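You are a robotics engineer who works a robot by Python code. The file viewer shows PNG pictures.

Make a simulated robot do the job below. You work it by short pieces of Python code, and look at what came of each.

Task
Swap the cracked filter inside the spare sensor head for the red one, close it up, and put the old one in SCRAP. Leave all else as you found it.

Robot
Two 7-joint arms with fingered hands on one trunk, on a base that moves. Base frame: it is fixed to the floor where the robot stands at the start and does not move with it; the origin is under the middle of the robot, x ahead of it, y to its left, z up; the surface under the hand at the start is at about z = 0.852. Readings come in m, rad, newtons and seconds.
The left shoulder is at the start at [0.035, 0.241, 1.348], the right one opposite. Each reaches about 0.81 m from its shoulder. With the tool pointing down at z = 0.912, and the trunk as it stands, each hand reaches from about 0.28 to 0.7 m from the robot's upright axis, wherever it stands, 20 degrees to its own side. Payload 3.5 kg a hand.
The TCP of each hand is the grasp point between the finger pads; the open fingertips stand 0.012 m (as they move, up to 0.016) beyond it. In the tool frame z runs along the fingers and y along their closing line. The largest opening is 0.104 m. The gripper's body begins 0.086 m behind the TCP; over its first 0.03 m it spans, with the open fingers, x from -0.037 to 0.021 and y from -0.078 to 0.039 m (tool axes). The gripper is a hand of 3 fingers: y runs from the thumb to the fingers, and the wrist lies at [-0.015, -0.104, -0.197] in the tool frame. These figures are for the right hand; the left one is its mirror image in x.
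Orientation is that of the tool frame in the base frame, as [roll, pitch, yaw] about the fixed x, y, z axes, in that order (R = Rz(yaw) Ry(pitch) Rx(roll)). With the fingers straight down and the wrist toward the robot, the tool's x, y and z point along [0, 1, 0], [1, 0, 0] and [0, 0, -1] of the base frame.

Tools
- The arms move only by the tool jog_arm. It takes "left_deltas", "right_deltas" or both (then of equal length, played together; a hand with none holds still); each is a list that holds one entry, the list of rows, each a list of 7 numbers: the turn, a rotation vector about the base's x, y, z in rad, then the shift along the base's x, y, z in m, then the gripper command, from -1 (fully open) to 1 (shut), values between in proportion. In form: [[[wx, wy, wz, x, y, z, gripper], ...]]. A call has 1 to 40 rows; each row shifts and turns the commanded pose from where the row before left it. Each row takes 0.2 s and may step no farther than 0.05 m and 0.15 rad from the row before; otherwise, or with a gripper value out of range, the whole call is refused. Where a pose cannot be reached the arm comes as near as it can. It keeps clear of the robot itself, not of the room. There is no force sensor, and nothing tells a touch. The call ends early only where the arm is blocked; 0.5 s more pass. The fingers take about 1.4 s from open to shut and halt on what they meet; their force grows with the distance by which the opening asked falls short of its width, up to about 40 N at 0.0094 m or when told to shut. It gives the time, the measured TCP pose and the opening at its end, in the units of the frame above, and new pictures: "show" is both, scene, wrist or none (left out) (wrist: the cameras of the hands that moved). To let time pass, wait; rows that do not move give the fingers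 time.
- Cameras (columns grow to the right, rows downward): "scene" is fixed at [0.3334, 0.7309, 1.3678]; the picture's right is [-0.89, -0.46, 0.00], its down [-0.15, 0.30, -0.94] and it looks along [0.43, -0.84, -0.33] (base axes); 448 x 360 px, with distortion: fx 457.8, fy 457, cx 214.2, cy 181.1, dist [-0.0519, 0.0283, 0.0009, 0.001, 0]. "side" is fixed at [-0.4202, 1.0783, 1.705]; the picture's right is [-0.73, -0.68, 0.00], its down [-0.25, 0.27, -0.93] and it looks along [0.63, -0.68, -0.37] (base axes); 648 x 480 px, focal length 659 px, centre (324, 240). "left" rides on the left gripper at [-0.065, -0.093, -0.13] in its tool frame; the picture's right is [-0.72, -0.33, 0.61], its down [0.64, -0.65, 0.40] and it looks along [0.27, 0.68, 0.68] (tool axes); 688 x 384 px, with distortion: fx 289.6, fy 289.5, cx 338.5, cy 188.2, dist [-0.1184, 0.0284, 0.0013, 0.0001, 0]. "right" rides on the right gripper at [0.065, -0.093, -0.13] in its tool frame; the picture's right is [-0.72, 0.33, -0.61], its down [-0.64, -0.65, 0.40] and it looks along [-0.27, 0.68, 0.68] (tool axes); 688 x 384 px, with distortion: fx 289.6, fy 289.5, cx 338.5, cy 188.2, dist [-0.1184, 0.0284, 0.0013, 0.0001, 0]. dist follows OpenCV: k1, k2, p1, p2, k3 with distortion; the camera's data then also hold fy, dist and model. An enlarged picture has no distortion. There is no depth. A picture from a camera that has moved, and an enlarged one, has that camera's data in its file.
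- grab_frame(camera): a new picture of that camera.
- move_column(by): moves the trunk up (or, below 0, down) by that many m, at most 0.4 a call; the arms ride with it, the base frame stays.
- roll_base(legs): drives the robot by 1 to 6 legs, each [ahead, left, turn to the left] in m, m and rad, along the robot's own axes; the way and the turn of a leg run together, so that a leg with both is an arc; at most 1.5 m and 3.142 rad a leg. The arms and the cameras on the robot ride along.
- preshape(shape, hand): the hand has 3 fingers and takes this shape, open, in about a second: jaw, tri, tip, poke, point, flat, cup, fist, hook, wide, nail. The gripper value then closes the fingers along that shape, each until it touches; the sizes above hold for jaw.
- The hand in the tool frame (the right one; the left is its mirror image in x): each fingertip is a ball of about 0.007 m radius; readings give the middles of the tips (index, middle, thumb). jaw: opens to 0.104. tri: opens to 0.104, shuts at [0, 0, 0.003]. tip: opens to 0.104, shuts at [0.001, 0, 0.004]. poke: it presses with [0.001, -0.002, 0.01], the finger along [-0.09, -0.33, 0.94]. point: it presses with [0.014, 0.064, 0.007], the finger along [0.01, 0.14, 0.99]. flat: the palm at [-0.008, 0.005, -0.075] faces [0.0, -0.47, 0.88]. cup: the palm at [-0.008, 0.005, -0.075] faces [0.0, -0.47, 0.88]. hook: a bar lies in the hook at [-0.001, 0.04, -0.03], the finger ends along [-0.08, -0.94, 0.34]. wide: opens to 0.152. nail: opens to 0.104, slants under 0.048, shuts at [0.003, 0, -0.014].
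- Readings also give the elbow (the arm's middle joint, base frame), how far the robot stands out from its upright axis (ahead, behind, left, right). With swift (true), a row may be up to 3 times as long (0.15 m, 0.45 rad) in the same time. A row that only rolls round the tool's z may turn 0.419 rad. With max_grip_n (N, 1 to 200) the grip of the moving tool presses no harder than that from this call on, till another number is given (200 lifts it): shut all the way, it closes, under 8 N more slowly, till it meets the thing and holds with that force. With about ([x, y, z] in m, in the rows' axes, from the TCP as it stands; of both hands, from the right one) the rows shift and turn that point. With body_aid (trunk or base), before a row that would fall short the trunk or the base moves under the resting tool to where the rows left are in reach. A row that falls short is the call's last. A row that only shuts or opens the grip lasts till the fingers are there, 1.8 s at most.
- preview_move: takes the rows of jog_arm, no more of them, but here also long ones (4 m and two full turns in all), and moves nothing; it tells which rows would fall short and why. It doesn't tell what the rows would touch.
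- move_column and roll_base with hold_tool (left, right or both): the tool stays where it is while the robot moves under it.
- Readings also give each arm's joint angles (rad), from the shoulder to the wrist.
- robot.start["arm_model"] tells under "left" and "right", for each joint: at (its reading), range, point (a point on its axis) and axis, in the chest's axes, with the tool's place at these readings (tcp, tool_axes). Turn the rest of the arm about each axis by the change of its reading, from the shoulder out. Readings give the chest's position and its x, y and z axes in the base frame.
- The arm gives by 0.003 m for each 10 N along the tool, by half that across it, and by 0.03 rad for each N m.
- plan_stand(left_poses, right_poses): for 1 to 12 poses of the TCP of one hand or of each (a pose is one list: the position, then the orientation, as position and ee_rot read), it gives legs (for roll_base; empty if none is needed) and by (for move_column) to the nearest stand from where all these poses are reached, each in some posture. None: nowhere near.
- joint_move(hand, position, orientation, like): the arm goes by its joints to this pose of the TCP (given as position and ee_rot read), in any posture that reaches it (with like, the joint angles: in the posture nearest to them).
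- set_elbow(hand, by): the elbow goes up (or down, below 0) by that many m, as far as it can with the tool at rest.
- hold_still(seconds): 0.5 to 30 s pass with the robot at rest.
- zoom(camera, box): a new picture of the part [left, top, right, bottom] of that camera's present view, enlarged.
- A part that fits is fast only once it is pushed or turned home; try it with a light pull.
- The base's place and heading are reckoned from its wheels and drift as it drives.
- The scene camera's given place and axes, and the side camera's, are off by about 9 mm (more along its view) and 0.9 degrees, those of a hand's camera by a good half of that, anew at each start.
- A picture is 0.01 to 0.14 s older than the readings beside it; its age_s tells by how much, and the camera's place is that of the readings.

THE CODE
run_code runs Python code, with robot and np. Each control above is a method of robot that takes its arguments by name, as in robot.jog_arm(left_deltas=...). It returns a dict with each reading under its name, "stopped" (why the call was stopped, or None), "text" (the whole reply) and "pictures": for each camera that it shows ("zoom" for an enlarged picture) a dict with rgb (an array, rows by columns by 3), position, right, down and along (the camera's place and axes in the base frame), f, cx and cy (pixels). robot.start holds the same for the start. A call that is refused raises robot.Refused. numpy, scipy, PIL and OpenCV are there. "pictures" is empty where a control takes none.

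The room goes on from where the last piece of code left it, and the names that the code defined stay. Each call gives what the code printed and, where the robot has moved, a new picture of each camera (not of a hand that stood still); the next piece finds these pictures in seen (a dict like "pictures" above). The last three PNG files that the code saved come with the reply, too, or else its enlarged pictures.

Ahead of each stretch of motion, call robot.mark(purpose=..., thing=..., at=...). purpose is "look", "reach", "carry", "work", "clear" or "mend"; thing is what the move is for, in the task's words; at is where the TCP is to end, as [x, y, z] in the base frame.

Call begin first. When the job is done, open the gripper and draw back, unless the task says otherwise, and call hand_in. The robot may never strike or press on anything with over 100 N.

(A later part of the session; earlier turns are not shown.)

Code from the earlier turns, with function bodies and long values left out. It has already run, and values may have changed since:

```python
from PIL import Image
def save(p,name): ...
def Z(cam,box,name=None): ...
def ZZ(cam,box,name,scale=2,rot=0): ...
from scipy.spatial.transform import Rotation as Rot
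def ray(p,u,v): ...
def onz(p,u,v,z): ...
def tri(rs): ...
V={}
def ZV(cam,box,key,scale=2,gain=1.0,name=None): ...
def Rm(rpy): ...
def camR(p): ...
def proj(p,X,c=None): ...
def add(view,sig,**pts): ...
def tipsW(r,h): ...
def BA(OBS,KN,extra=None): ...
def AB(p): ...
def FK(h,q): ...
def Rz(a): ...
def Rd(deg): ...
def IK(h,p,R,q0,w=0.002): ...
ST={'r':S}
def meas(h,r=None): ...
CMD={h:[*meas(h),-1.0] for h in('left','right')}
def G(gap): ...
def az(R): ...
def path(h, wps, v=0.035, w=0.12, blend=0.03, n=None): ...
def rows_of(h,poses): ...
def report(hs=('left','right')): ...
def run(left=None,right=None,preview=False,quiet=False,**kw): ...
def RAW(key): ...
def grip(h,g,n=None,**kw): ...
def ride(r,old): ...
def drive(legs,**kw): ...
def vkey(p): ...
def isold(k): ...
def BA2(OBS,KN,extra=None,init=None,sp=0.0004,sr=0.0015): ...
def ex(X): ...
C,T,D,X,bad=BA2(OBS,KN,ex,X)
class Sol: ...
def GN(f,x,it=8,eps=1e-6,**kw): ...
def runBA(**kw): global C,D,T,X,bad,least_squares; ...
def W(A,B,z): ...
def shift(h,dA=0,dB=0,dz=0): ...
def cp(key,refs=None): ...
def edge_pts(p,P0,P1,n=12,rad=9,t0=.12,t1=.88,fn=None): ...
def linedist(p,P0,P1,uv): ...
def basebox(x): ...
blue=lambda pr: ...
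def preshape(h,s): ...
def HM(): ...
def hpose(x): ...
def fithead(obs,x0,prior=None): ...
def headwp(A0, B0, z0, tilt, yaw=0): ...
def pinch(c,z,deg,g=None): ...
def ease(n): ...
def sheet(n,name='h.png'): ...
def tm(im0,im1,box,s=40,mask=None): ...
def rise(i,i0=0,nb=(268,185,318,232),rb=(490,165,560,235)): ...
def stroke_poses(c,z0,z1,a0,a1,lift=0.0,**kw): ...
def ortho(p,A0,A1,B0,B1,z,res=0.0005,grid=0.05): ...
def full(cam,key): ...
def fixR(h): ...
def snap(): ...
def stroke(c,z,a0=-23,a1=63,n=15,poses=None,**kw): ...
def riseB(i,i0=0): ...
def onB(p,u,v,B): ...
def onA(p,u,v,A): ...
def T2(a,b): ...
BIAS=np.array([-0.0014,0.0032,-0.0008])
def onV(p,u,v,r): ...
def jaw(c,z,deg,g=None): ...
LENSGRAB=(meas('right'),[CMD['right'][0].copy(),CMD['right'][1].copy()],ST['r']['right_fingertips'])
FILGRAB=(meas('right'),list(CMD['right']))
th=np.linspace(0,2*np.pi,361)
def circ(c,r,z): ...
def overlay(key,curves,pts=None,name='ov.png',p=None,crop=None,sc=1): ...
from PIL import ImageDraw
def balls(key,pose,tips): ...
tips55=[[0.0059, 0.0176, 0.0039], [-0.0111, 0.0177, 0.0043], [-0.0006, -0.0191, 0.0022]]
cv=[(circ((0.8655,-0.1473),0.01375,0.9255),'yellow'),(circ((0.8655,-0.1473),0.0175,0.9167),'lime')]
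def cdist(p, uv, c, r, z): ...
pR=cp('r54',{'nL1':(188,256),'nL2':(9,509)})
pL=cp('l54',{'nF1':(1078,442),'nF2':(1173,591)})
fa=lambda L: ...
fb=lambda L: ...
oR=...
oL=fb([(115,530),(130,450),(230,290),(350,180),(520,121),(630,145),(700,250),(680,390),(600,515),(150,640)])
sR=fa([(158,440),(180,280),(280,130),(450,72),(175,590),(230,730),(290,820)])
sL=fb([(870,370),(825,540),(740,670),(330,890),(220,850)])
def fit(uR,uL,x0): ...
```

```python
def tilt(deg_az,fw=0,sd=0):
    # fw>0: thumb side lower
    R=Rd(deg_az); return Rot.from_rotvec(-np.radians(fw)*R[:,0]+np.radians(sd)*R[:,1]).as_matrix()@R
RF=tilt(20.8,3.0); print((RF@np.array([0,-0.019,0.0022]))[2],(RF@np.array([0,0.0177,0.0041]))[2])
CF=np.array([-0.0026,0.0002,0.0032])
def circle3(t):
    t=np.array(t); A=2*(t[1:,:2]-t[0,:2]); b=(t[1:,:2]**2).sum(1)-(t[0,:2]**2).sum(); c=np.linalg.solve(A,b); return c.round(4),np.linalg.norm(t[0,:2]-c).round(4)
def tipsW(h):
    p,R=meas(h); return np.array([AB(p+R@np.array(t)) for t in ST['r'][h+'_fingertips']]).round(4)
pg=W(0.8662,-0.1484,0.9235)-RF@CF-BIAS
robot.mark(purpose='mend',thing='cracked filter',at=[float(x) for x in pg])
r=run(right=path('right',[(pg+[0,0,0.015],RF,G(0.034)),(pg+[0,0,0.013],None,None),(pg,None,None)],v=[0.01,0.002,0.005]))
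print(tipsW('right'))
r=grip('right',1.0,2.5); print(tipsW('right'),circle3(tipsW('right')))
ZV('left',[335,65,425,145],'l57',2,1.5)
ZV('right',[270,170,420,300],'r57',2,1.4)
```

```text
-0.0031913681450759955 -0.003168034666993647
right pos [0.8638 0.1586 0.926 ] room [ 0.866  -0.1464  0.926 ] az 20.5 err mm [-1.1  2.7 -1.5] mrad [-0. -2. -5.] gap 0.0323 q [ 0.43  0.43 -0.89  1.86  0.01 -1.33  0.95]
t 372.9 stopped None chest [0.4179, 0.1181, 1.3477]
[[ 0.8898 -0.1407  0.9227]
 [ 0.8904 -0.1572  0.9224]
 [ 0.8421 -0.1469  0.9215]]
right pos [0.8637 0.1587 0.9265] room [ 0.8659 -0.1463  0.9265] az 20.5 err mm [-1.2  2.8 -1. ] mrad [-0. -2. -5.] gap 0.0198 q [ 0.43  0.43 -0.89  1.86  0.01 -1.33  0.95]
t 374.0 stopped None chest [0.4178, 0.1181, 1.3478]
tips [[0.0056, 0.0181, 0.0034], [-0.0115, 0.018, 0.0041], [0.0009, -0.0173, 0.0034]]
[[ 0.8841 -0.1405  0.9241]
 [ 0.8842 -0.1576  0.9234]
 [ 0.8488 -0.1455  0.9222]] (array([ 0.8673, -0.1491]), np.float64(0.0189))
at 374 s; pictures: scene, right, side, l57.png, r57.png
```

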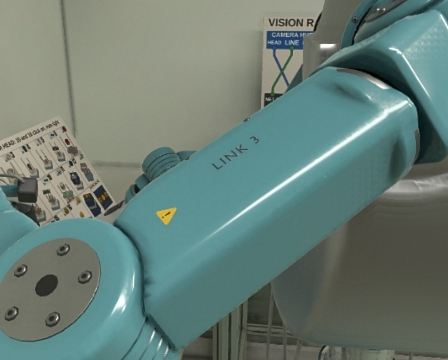

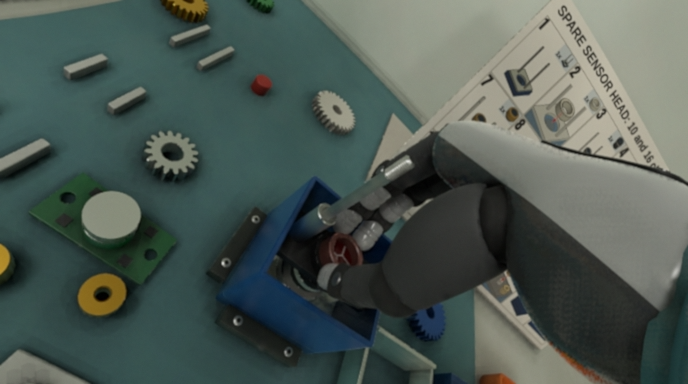

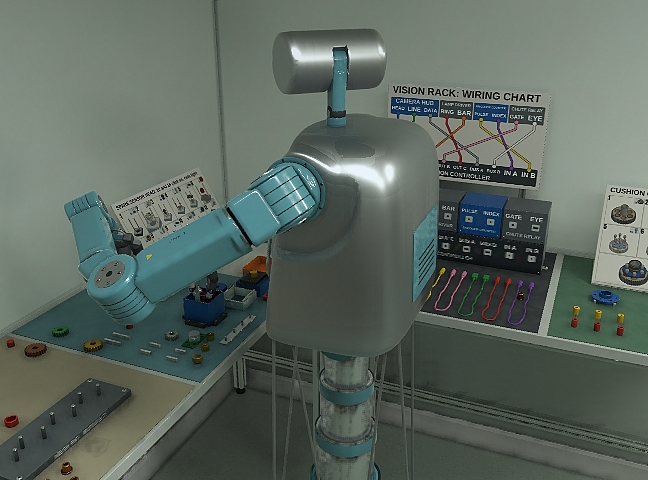

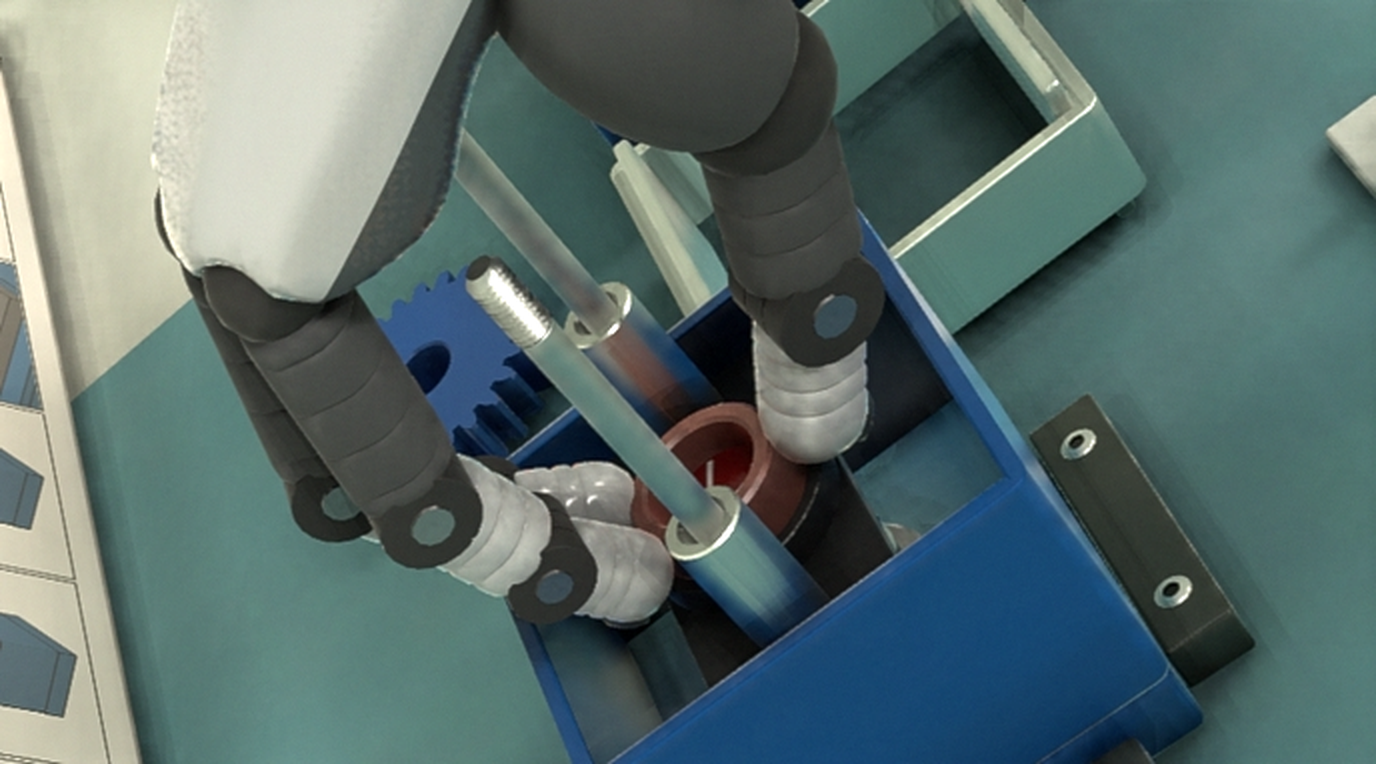

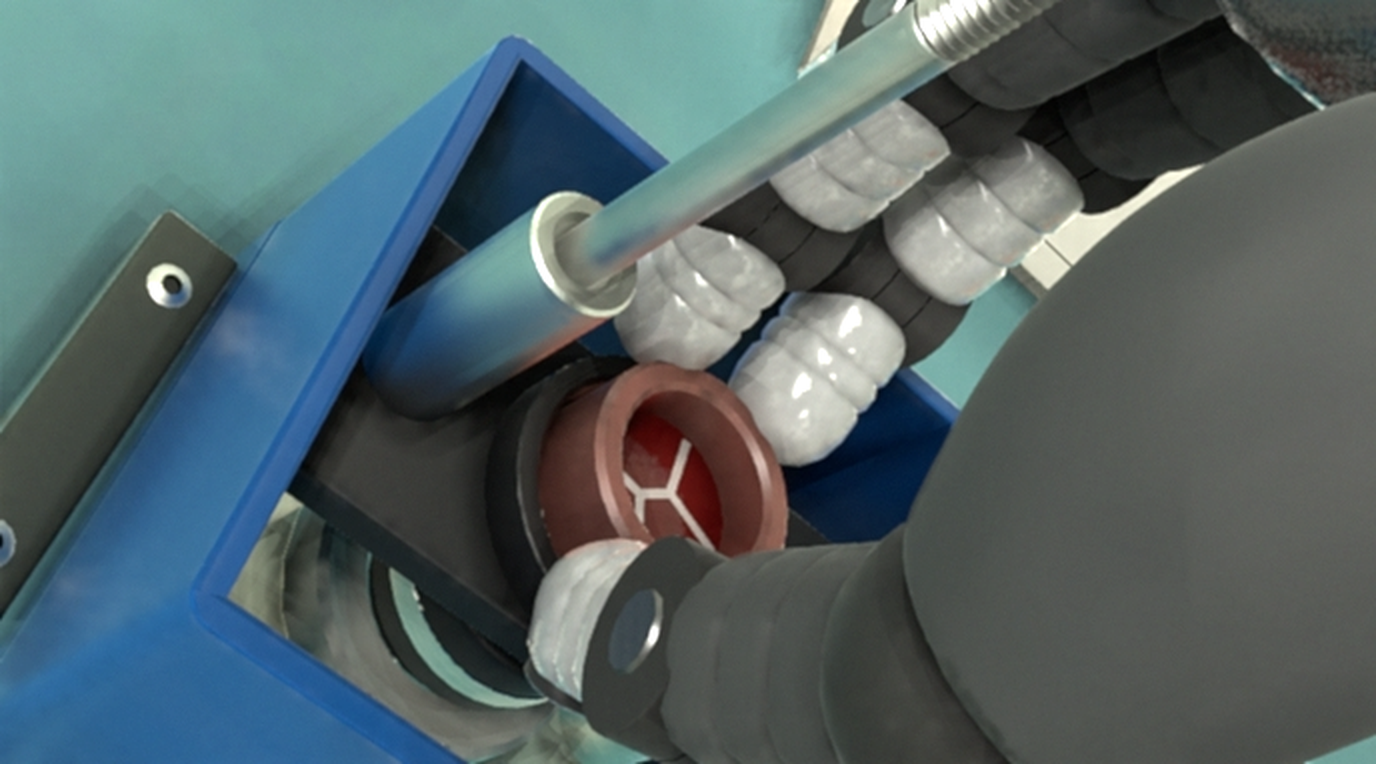

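```python
r=run(right=path('right',[(shift('right',0,0,-0.003),None,None)],v=0.002))
print(tipsW('right'),circle3(tipsW('right')))
ZV('left',[335,65,425,145],'l58',2,1.5)
ZV('right',[270,170,420,300],'r58',2,1.4)
```

```text
right pos [0.8638 0.1589 0.9264] room [ 0.8661 -0.1461  0.9264] az 20.5 err mm [-1.1  3.   1.9] mrad [-0. -2. -5.] gap 0.0207 q [ 0.42  0.43 -0.89  1.86  0.01 -1.32  0.96]
t 375.2 stopped None chest [0.4176, 0.1181, 1.3478]
[[ 0.8843 -0.1404  0.924 ]
 [ 0.8844 -0.1575  0.9233]
 [ 0.849  -0.1454  0.9221]] (array([ 0.8675, -0.149 ]), np.float64(0.0189))
at 375 s; pictures: scene, side, l58.png, r58.png
```

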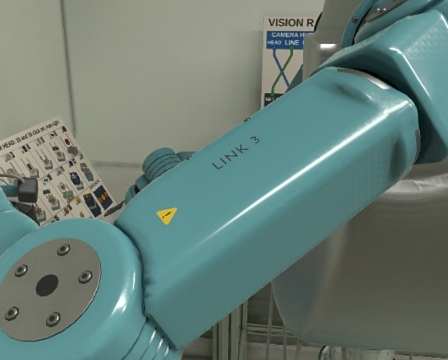

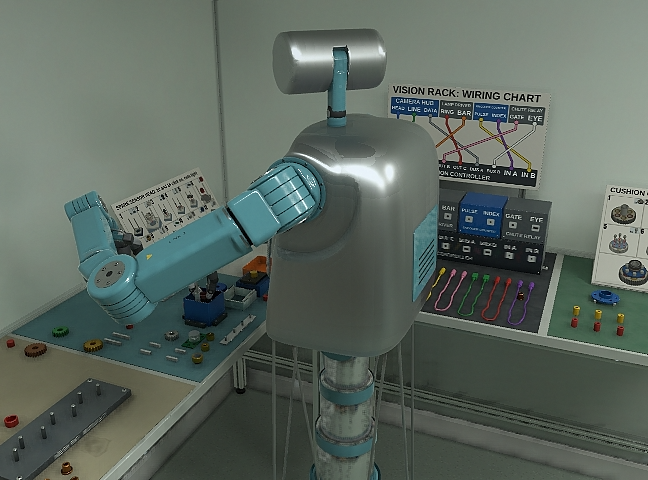

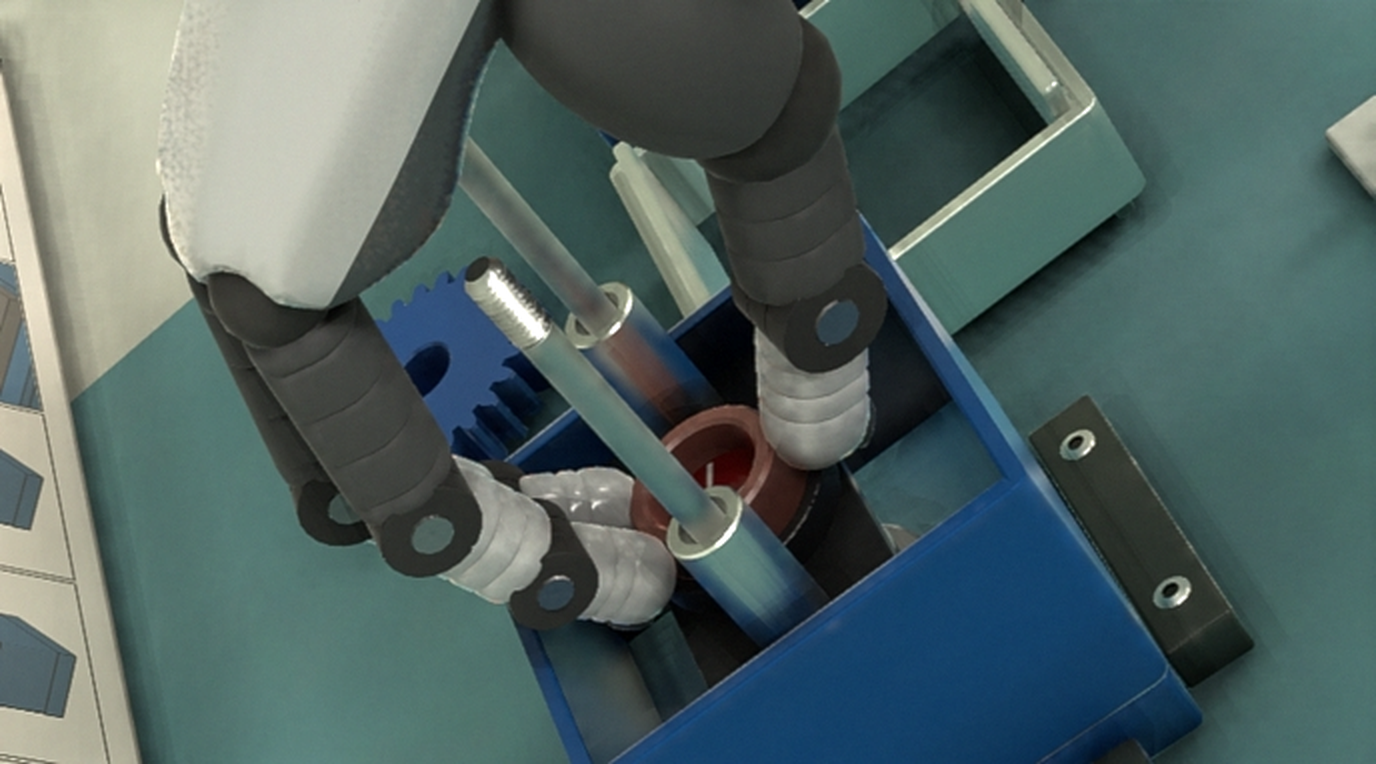

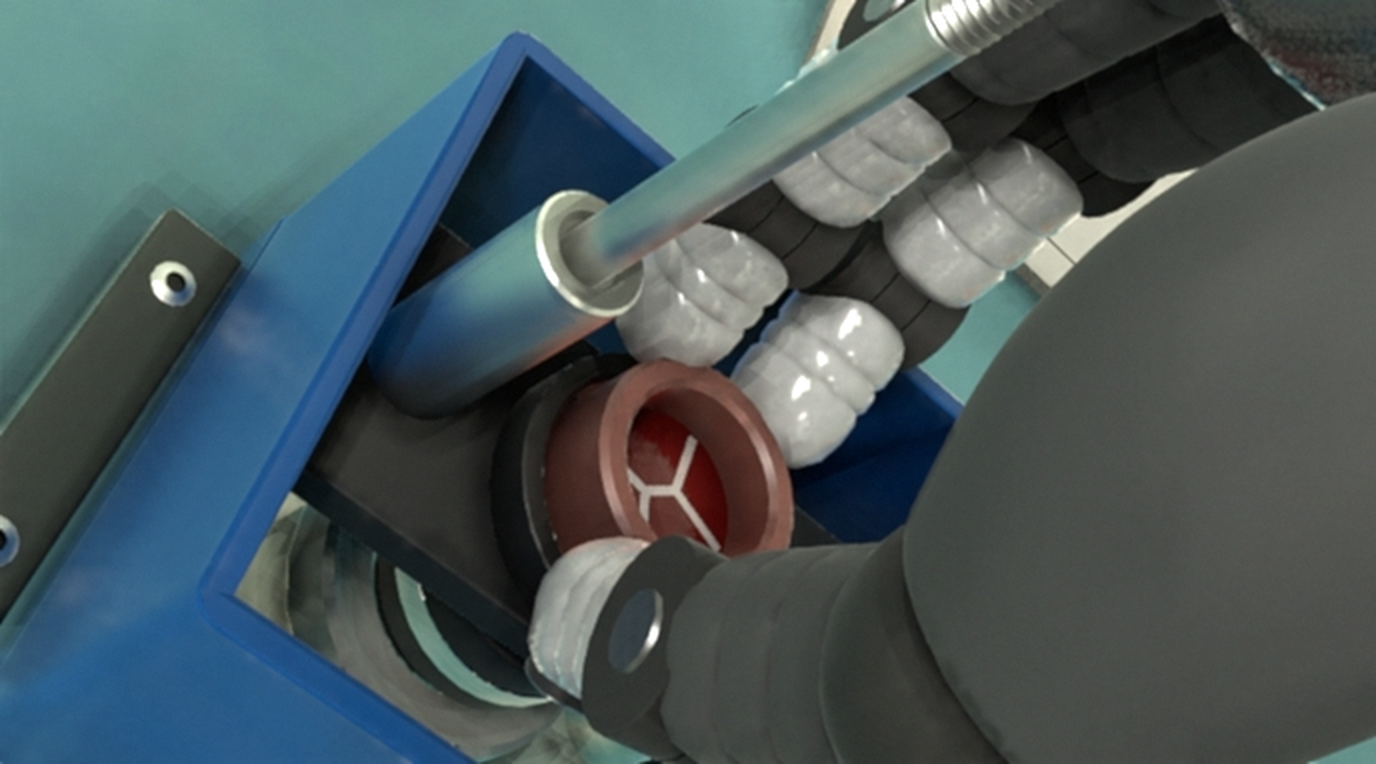

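```python
FILGRAB=(meas('right'),list(CMD['right']),ST['r']['right_fingertips'])
robot.mark(purpose='carry',thing='cracked filter',at=[float(x) for x in W(0.945,-0.372,0.865)])
r=run(right=path('right',[(shift('right',0,0,0.014),None,None)],v=0.004),max_grip_n=4)
print(tipsW('right'),circle3(tipsW('right')))
ZV('left',[335,65,425,145],'l59',2,1.5)
ZV('right',[270,170,420,300],'r59',2,1.4)
```

```text
right pos [0.8637 0.159  0.938 ] room [ 0.866 -0.146  0.938] az 20.5 err mm [-1.2  3.1 -0.5] mrad [-0. -2. -5.] gap 0.0195 q [ 0.44  0.44 -0.9   1.89  0.03 -1.36  0.96]
t 376.7 stopped None chest [0.418, 0.1181, 1.3479]
[[ 0.8832 -0.1396  0.9352]
 [ 0.8835 -0.1561  0.9349]
 [ 0.8489 -0.1453  0.9337]] (array([ 0.867 , -0.1481]), np.float64(0.0183))
at 377 s; pictures: scene, right, side, l59.png, r59.png
```

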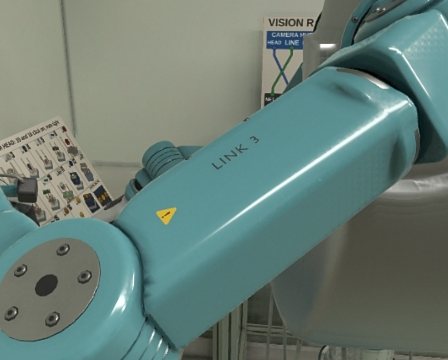

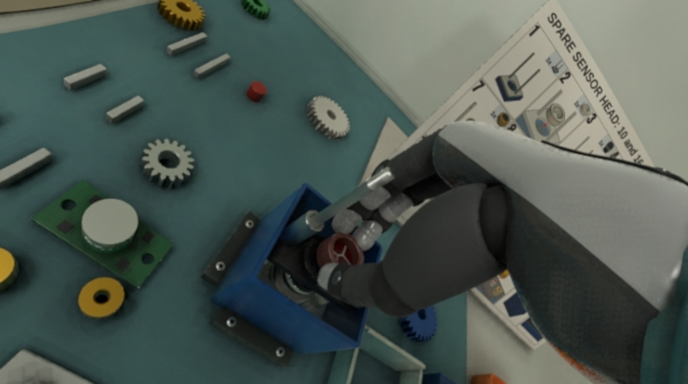

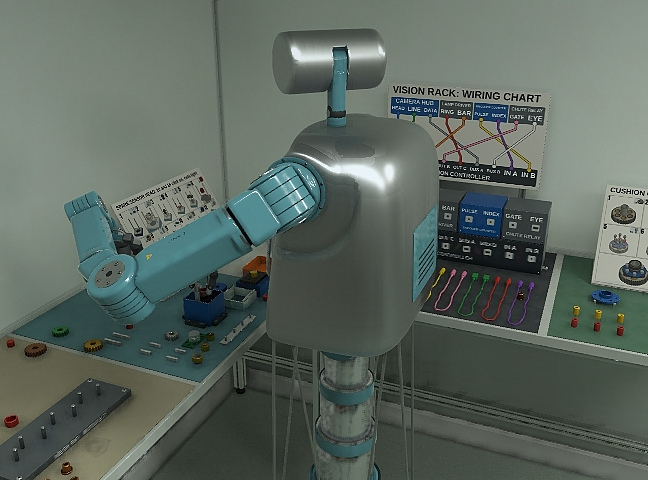

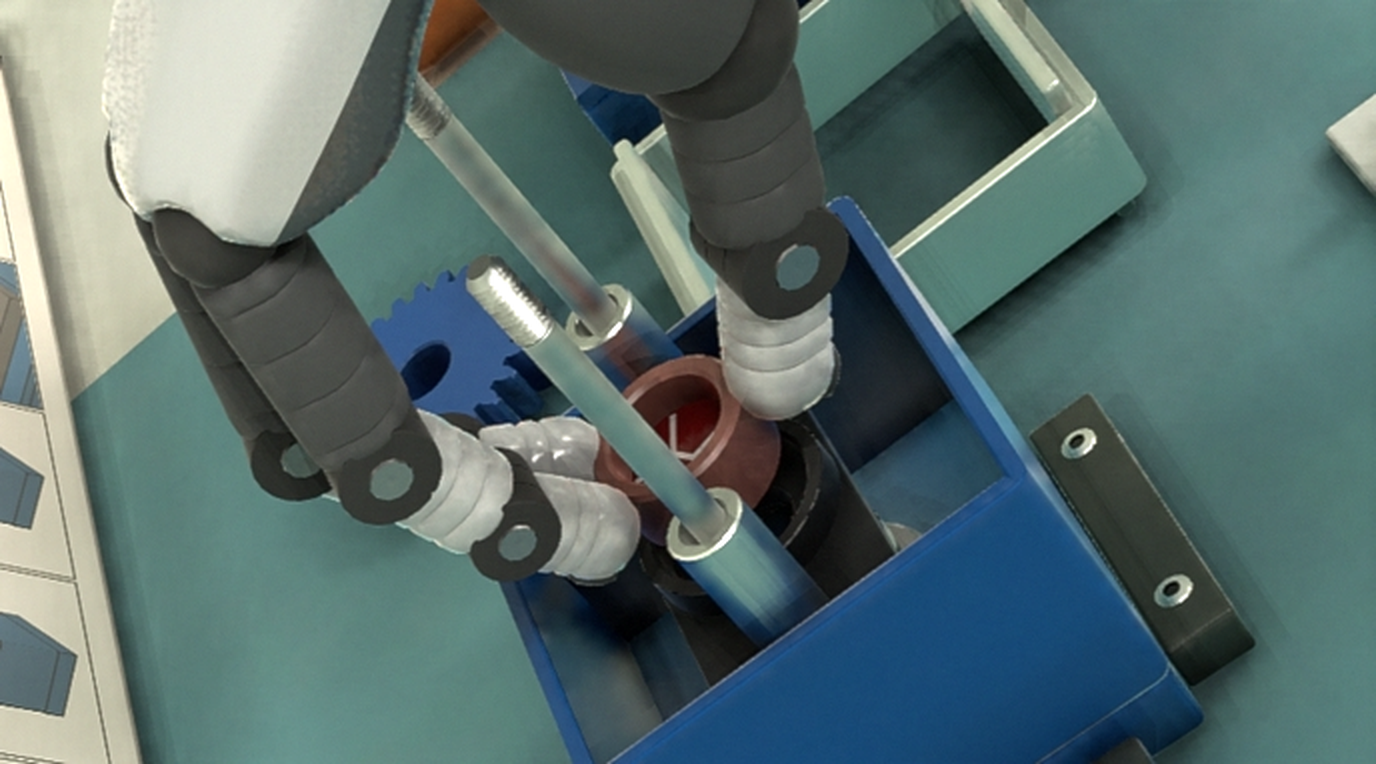

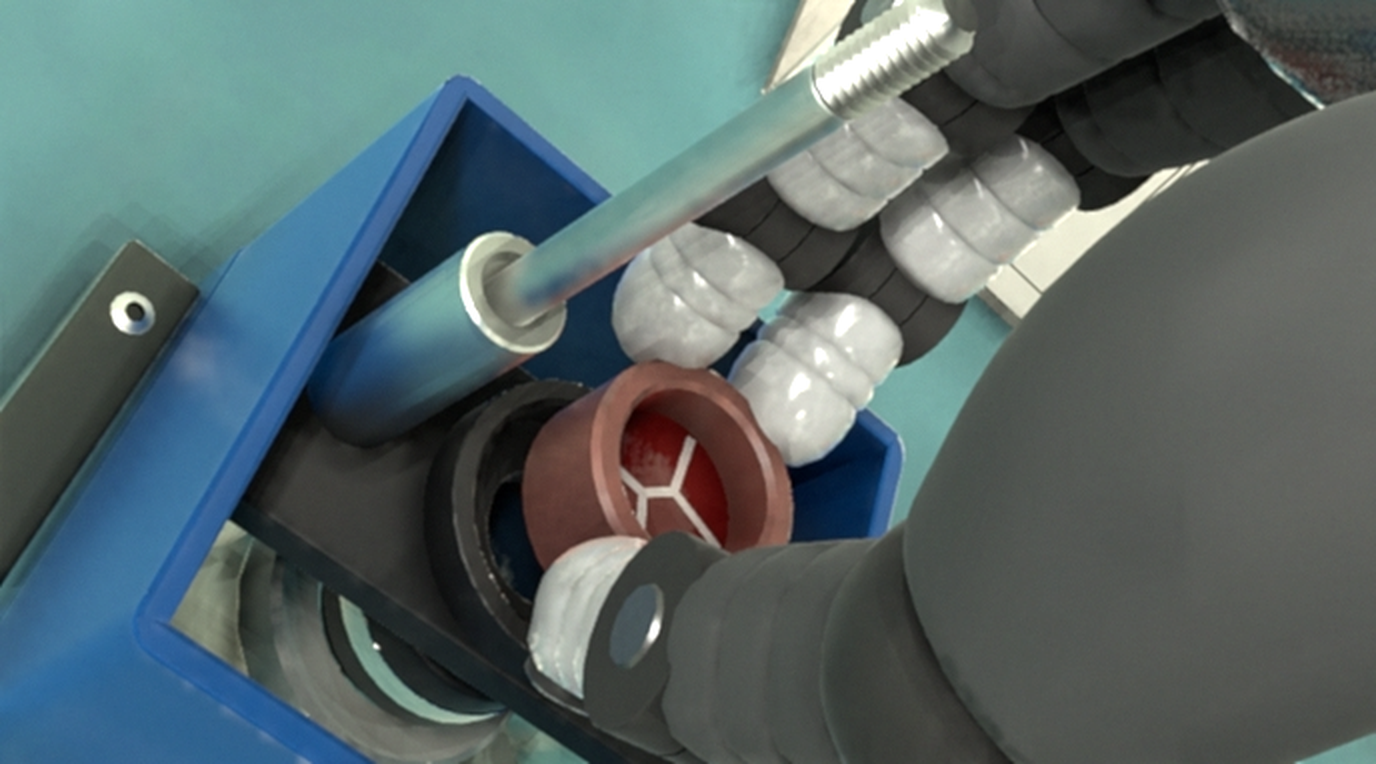

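```python
POLD=np.array([0.94,-0.368])
pe=W(*POLD,0.873)-RF@CF-BIAS
wps=[(shift('right',0,0,0.088),None,None),(W(0.90,-0.27,1.028),None,None),(pe+[0,0,0.07],None,None),(pe,None,None)]
ps=path('right',wps,v=[0.02,0.03,0.03,0.02])
run(right=ps,preview=True)
print(np.array([AB(p[0]) for p in ps]).round(3))
r=run(right=ps)
print(tipsW('right'),circle3(tipsW('right')))
ZV('right',[270,170,420,300],'r60',2,1.4)
```

```text
19 rows: every row is in reach
right fingertips at the last pose, as now bent (base frame): [[1.022, -0.011, 0.873], [1.028, -0.027, 0.873], [0.991, -0.029, 0.872]]
[[ 0.866 -0.149  0.945]
 [ 0.866 -0.149  0.961]
 [ 0.866 -0.149  0.98 ]
 [ 0.866 -0.149  0.999]
 [ 0.866 -0.151  1.017]
 [ 0.871 -0.166  1.026]
 [ 0.878 -0.192  1.027]
 [ 0.886 -0.22   1.027]
 [ 0.894 -0.247  1.028]
 [ 0.902 -0.273  1.022]
 [ 0.91  -0.295  1.008]
 [ 0.918 -0.316  0.99 ]
 [ 0.927 -0.337  0.973]
 [ 0.935 -0.357  0.956]
 [ 0.939 -0.368  0.938]
 [ 0.94  -0.369  0.919]
 [ 0.94  -0.369  0.9  ]
 [ 0.94  -0.369  0.883]
 [ 0.94  -0.369  0.877]]
right pos [ 1.0078 -0.0219  0.8753] room [ 0.9395 -0.3653  0.8753] az 20.6 err mm [-1.5  3.3 -1.7] mrad [ 2. -2. -4.] gap 0.0208 q [ 0.42  0.7  -0.63  1.41  0.48 -0.76  0.5 ]
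t 380.9 stopped None chest [0.4179, 0.1181, 1.3482]
[[ 0.9566 -0.3591  0.8738]
 [ 0.957  -0.3754  0.8721]
 [ 0.9224 -0.3645  0.871 ]] (array([ 0.9404, -0.3677]), np.float64(0.0183))
at 381 s; pictures: scene, right, side, r60.png
```

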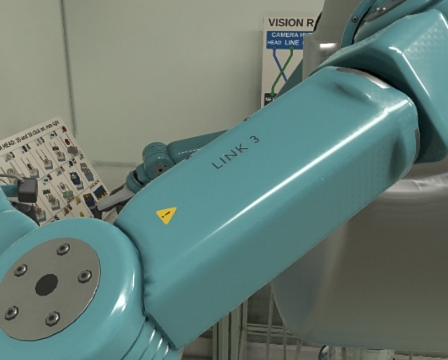

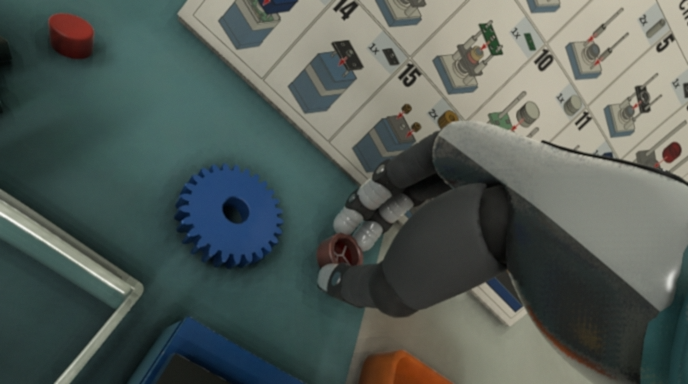

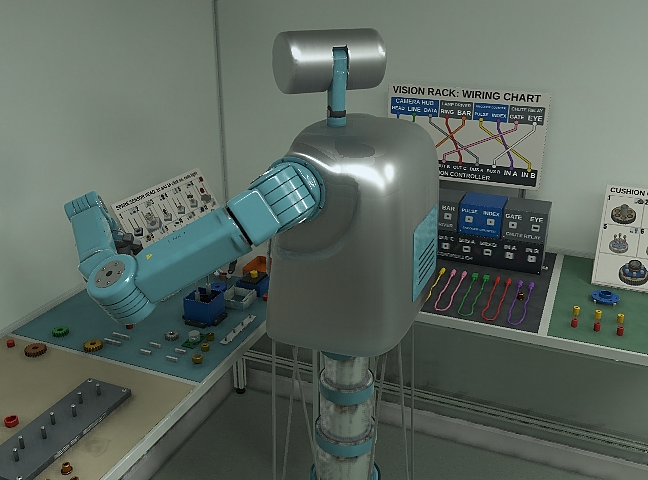

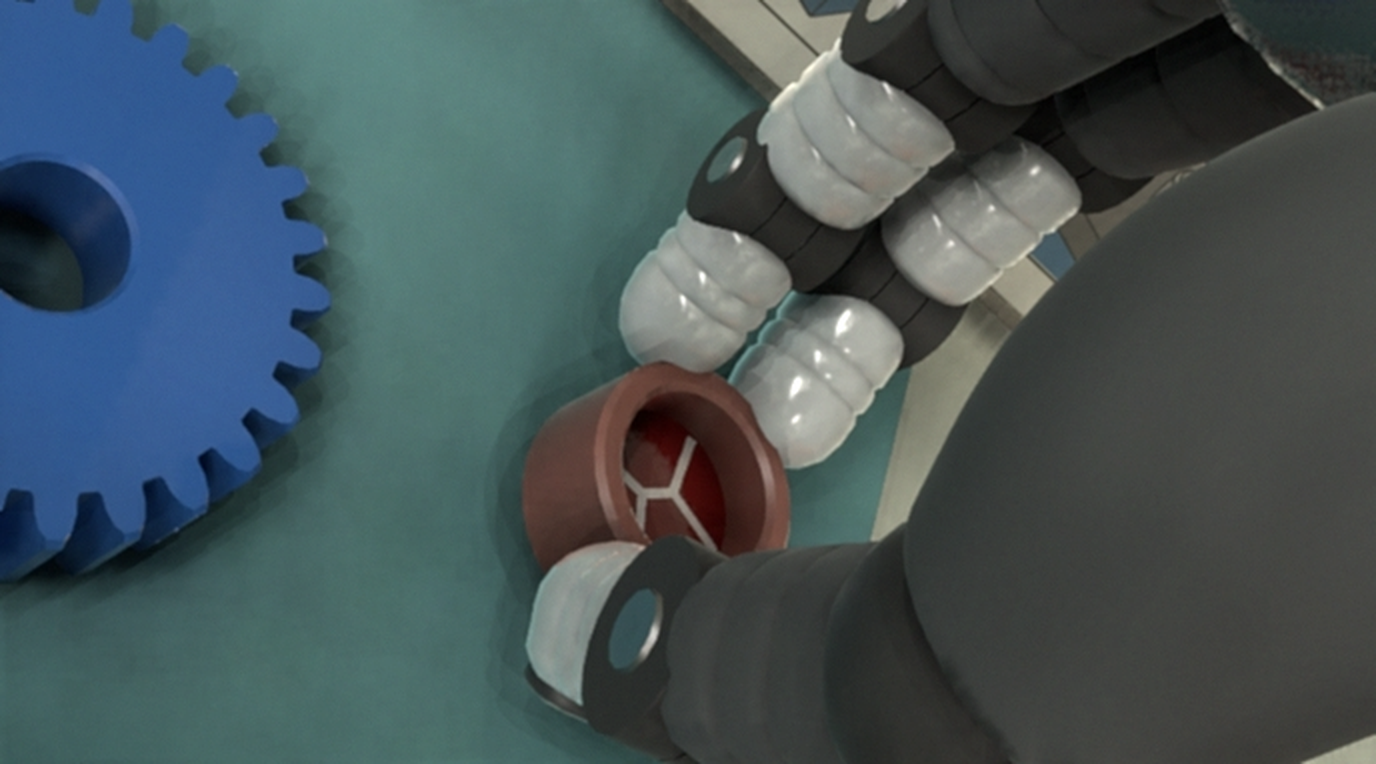

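```python
p=cp('r60')
top=[(594,450),(606,400),(630,370),(660,362),(720,380),(765,435),(790,505),(783,545),(603,510)]
bot=[(524,490),(528,450),(545,422),(527,525),(540,565)]
s=GN(lambda x:np.r_[cdist(p,top,x[:2],0.013,x[2]),cdist(p,bot,x[:2],0.013,x[3])],[0.94,-0.368,0.873,0.861]); print(s.x.round(4),s.fun.round(1))
ps=cp('s53'); 
stop=[(49,485),(70,448),(110,426),(165,417),(205,428),(217,448),(200,482),(150,509),(95,515),(60,505)]
sbot=[(62,555),(85,571),(120,575),(165,566),(205,543),(227,510)]
s=GN(lambda x:np.r_[cdist(ps,stop,x[:2],x[3],x[2]),cdist(ps,sbot,x[:2],x[3],0.853)],[0.98,0.385,0.865,0.013]); print(s.x.round(4),s.fun.round(1))
```

```text
[ 0.9408 -0.3688  0.8726  0.8605] [-0.5 -1.1  0.7 -1.1  0.6 -0.7  3.2 -1.5  1.  -1.3  1.6  0.7 -0.7  0.5]
[0.9873 0.3864 0.8653 0.0131] [-1.7  1.7  2.2  0.6 -1.   0.2  3.5  3.1  0.1 -1.2  0.5 -0.5  0.4  1.  -0.4 -2. ]
at 381 s; pictures: none, as the robot has not moved
```

```python
r=run(right=path('right',[(shift('right',0,0,-0.0075),None,None)],v=0.004))
OLDPUT=(meas('right'),list(CMD['right']),r['right_fingertips'])
ZV('right',[270,170,420,300],'r61',2,1.4)
robot.mark(purpose='clear',thing='cracked filter',at=[float(x) for x in CMD['right'][0]+[0,0,0.1]])
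r=grip('right',G(0.04))
ZV('right',[270,170,420,300],'r62',2,1.4)
ZV('side',[0,300,200,480],'s62',2,1.2)
pp=cp('s53')
print([AB(onz(pp,u,v,0.865)).round(3) for u,v in [(0,785),(500,400),(1035,0)]])
print([AB(onz(pp,u,v,0.853+.04)).round(3) for u,v in [(176,830),(245,684),(512,567),(621,399),(876,306)]])
```

```text
right pos [ 1.0081 -0.0206  0.8674] room [ 0.9403 -0.3641  0.8674] az 20.5 err mm [-1.2  4.6 -2.1] mrad [-1. -4. -5.] gap 0.0208 q [ 0.42  0.69 -0.63  1.38  0.47 -0.74  0.5 ]
t 382.0 stopped None chest [0.4179, 0.1181, 1.3482]
right pos [ 1.008  -0.0205  0.8674] room [ 0.9402 -0.364   0.8674] az 20.5 err mm [-1.3  4.7 -2.1] mrad [ 0. -3. -5.] gap 0.038 q [ 0.42  0.69 -0.63  1.38  0.47 -0.74  0.5 ]
t 383.4 stopped None chest [0.4179, 0.1181, 1.3482]
tips [[0.006, 0.0273, 0.0044], [-0.0105, 0.0268, 0.0043], [0.0003, -0.0278, 0.0043]]
[array([0.942, 0.455, 0.865]), array([0.944, 0.348, 0.865]), array([0.943, 0.217, 0.865])]
[array([0.877, 0.476, 0.893]), array([0.894, 0.446, 0.893]), array([0.877, 0.407, 0.893]), array([0.893, 0.367, 0.893]), array([0.873, 0.33 , 0.893])]
at 383 s; pictures: scene, right, side, r61.png, r62.png, s62.png
```

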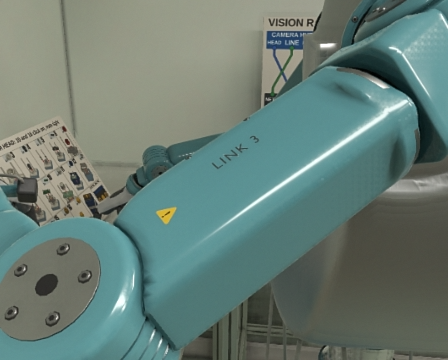

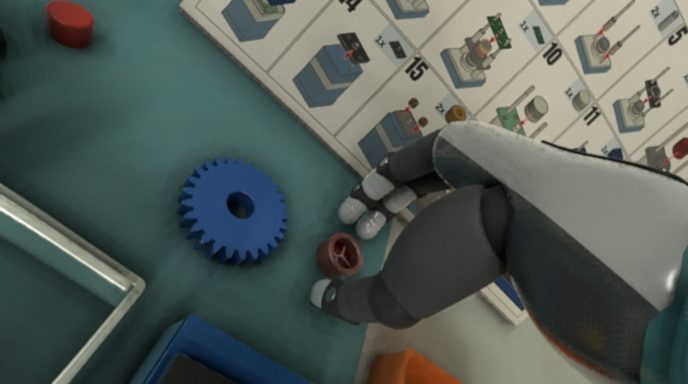

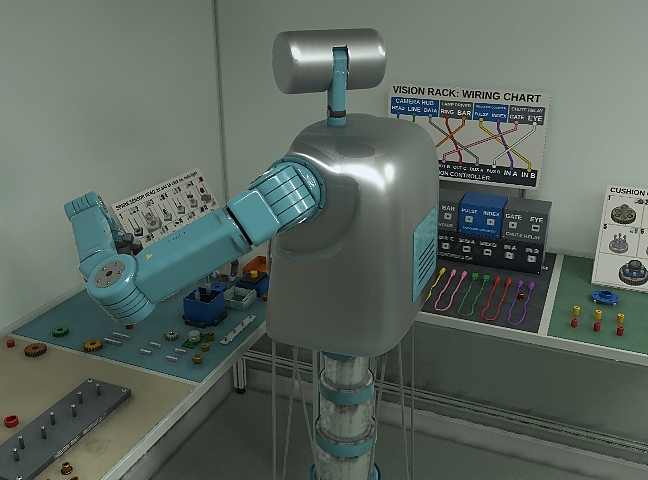

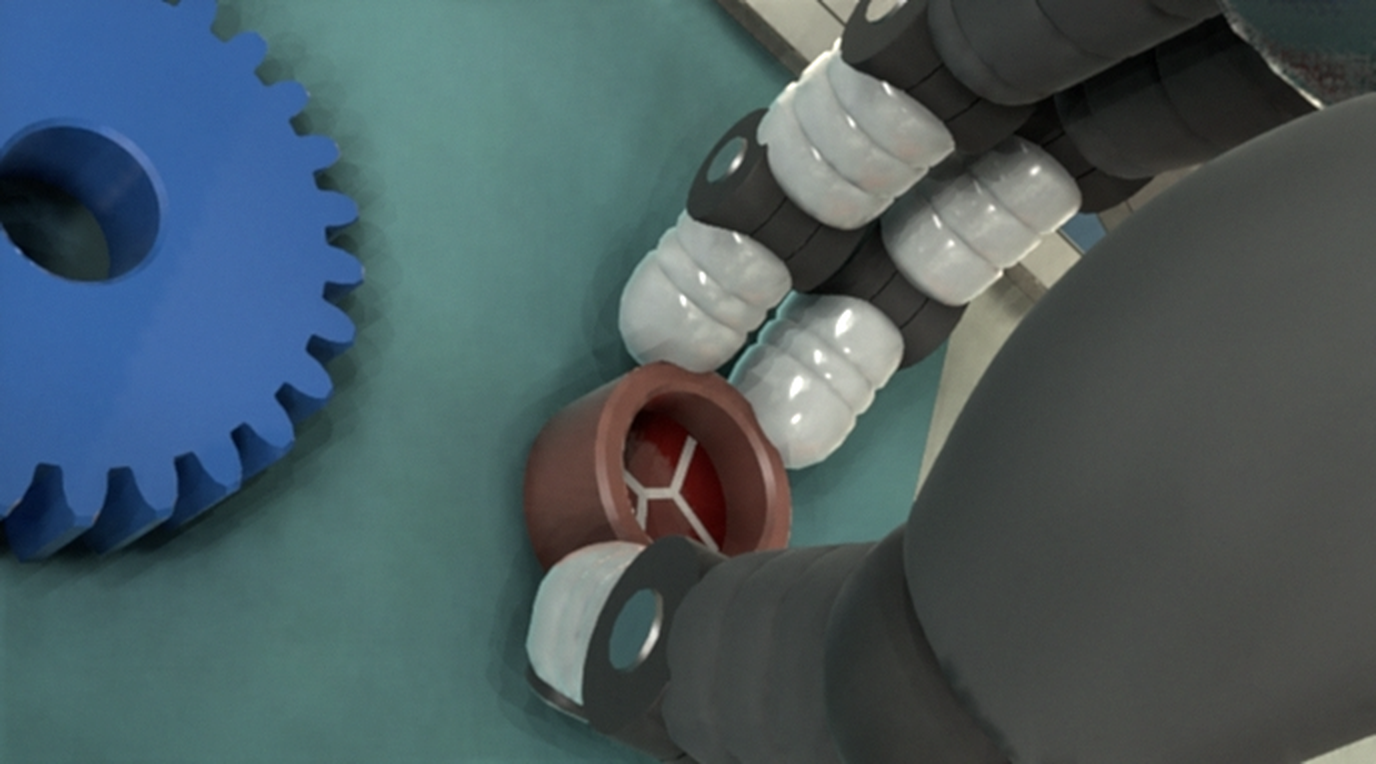

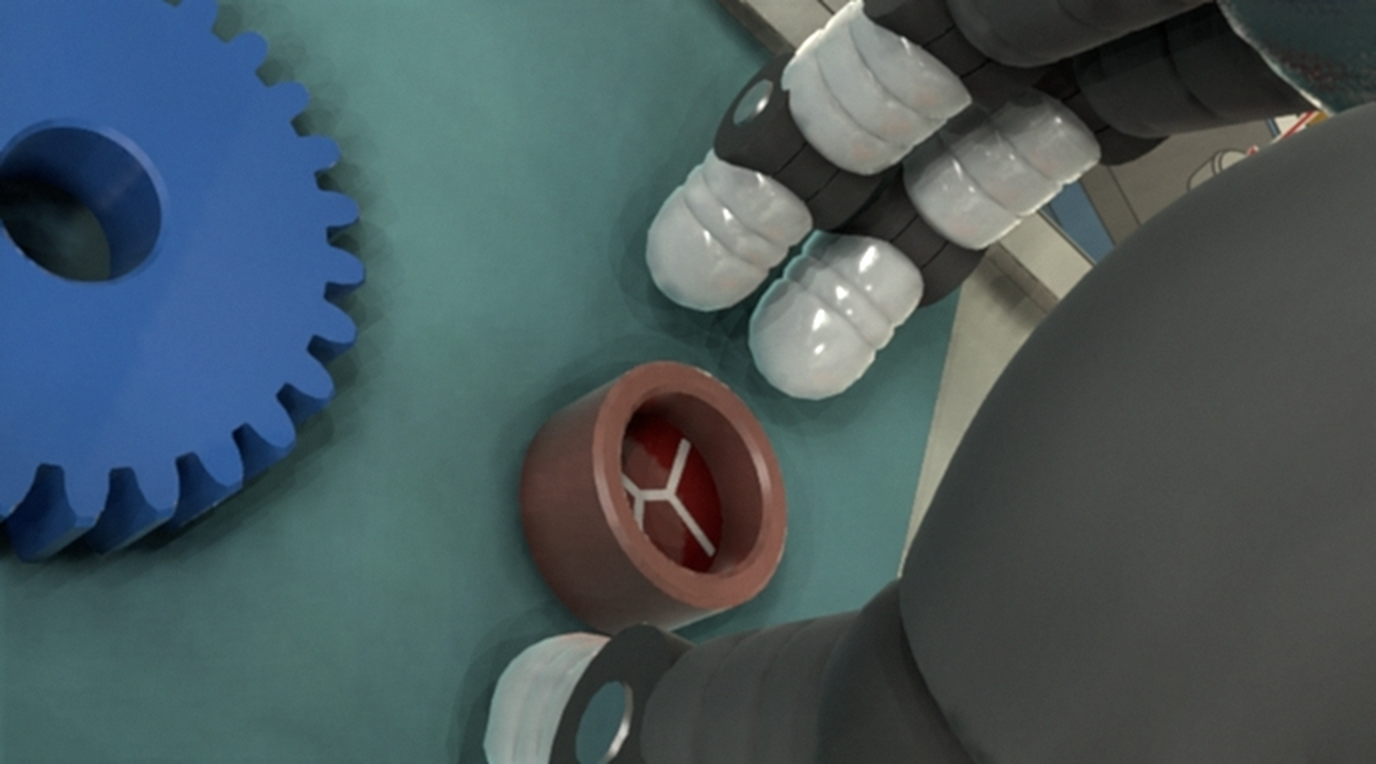

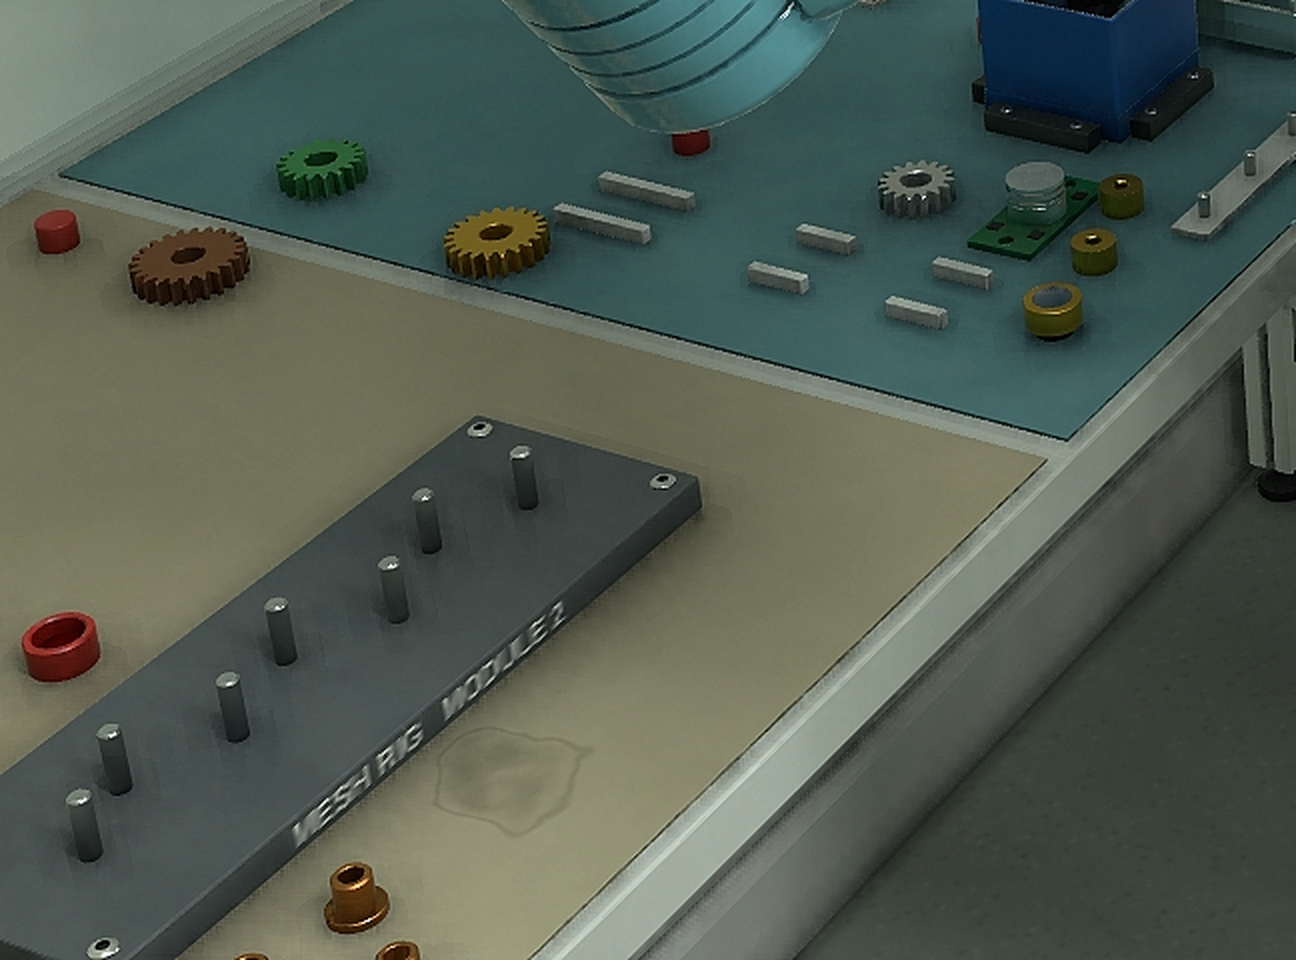

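```python
for n in X: 
    if n.isupper(): print(n,AB(X[n]).round(3))
BL=np.array([0.0008,0.0033,-0.0017]); CFL=CF*[-1,1,1]
NEW=np.array([0.9873,0.3864]); RLF=tilt(25,3.0)
ph=W(*NEW,0.905)-RLF@CFL-BL
pl=path('left',[(W(0.96,0.33,1.0),tilt(10,2.5),G(0.06)),(ph,RLF,G(0.045))],v=[0.035,0.025])
pr=path('right',[(shift('right',0,0,0.05),None,None),(W(0.885,-0.37,0.965),Rd(68),None)],v=0.02)
run(left=pl,right=pr,preview=True)
sv=list(CMD['left']); 
t=path('left',[(W(0.867,-0.151,1.03),tilt(20.8,3),None),(W(0.867,-0.151,0.926),None,None)]); run(left=t,preview=True)
print(ST['r']['right_elbow'] if 'right_elbow' in ST['r'] else [k for k in ST['r']])
```

```text
BAR [ 0.369 -0.773  1.003]
BUSA [ 0.303 -0.774  0.903]
DATA [ 0.501 -0.773  1.003]
HEAD [ 0.632 -0.772  1.003]
LINE [ 0.566 -0.773  1.003]
NETA [ 0.633 -0.772  0.903]
NETB [ 0.566 -0.773  0.903]
OUTA [ 0.501 -0.773  0.903]
OUTB [ 0.435 -0.773  0.903]
OUTC [ 0.369 -0.773  0.903]
PULSE [ 0.303 -0.774  1.003]
RING [ 0.435 -0.773  1.003]
17 rows: every row is in reach
left fingertips at the last pose, as now bent (base frame): [[0.851, 0.716, 0.909], [0.844, 0.732, 0.908], [0.742, 0.672, 0.904]]
right fingertips at the last pose, as now bent (base frame): [[0.962, -0.015, 0.96], [0.977, -0.021, 0.96], [0.946, -0.068, 0.96]]
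17 rows: every row is in reach
left fingertips at the last pose, as now bent (base frame): [[0.923, 0.172, 0.924], [0.917, 0.188, 0.923], [0.811, 0.135, 0.919]]
[0.6855, -0.233, 1.1318]
at 383 s; pictures: scene, side
```

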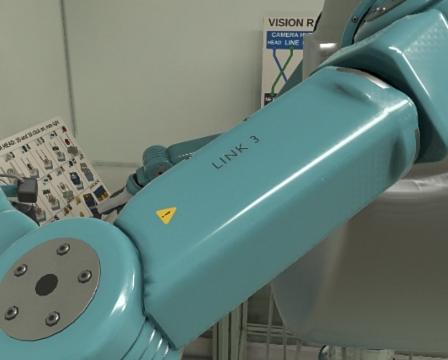

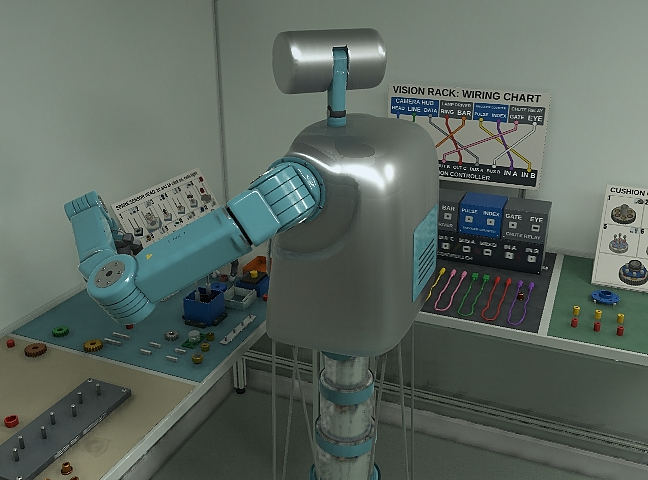

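```python
robot.mark(purpose='reach',thing='red filter',at=[float(x) for x in W(*NEW,0.866)])
r=run(left=pl,right=pr)
print(tipsW('left'))
ZV('left',[268,190,418,330],'l63',2,1.4)
full('right','rf63'); print(proj(cp('rf63'),W(0.867,-0.148,0.917)))
```

```text
left pos [0.7959 0.6962 0.9091] room [0.986  0.382  0.9091] az 25.3 err mm [ 0.3  1.2 -0.8] mrad [-0.  1.  5.] gap 0.0457 q [ 0.63  0.76 -0.7   1.15  0.71 -0.71  0.36]
right pos [ 0.956  -0.0415  0.9643] room [ 0.8842 -0.366   0.9643] az 67.7 err mm [-2.2  3.5 -0.7] mrad [ 5. -1. -6.] gap 0.0379 q [ 0.56  1.02 -0.71  1.55  1.48 -0.9  -0.65]
t 387.3 stopped None chest [0.4179, 0.1182, 1.3482]
[[1.0162 0.3785 0.9071]
 [1.014  0.3958 0.907 ]
 [0.9569 0.3794 0.9061]]
[237.5751  35.0595]
at 387 s; pictures: scene, right, left, side, l63.png
```

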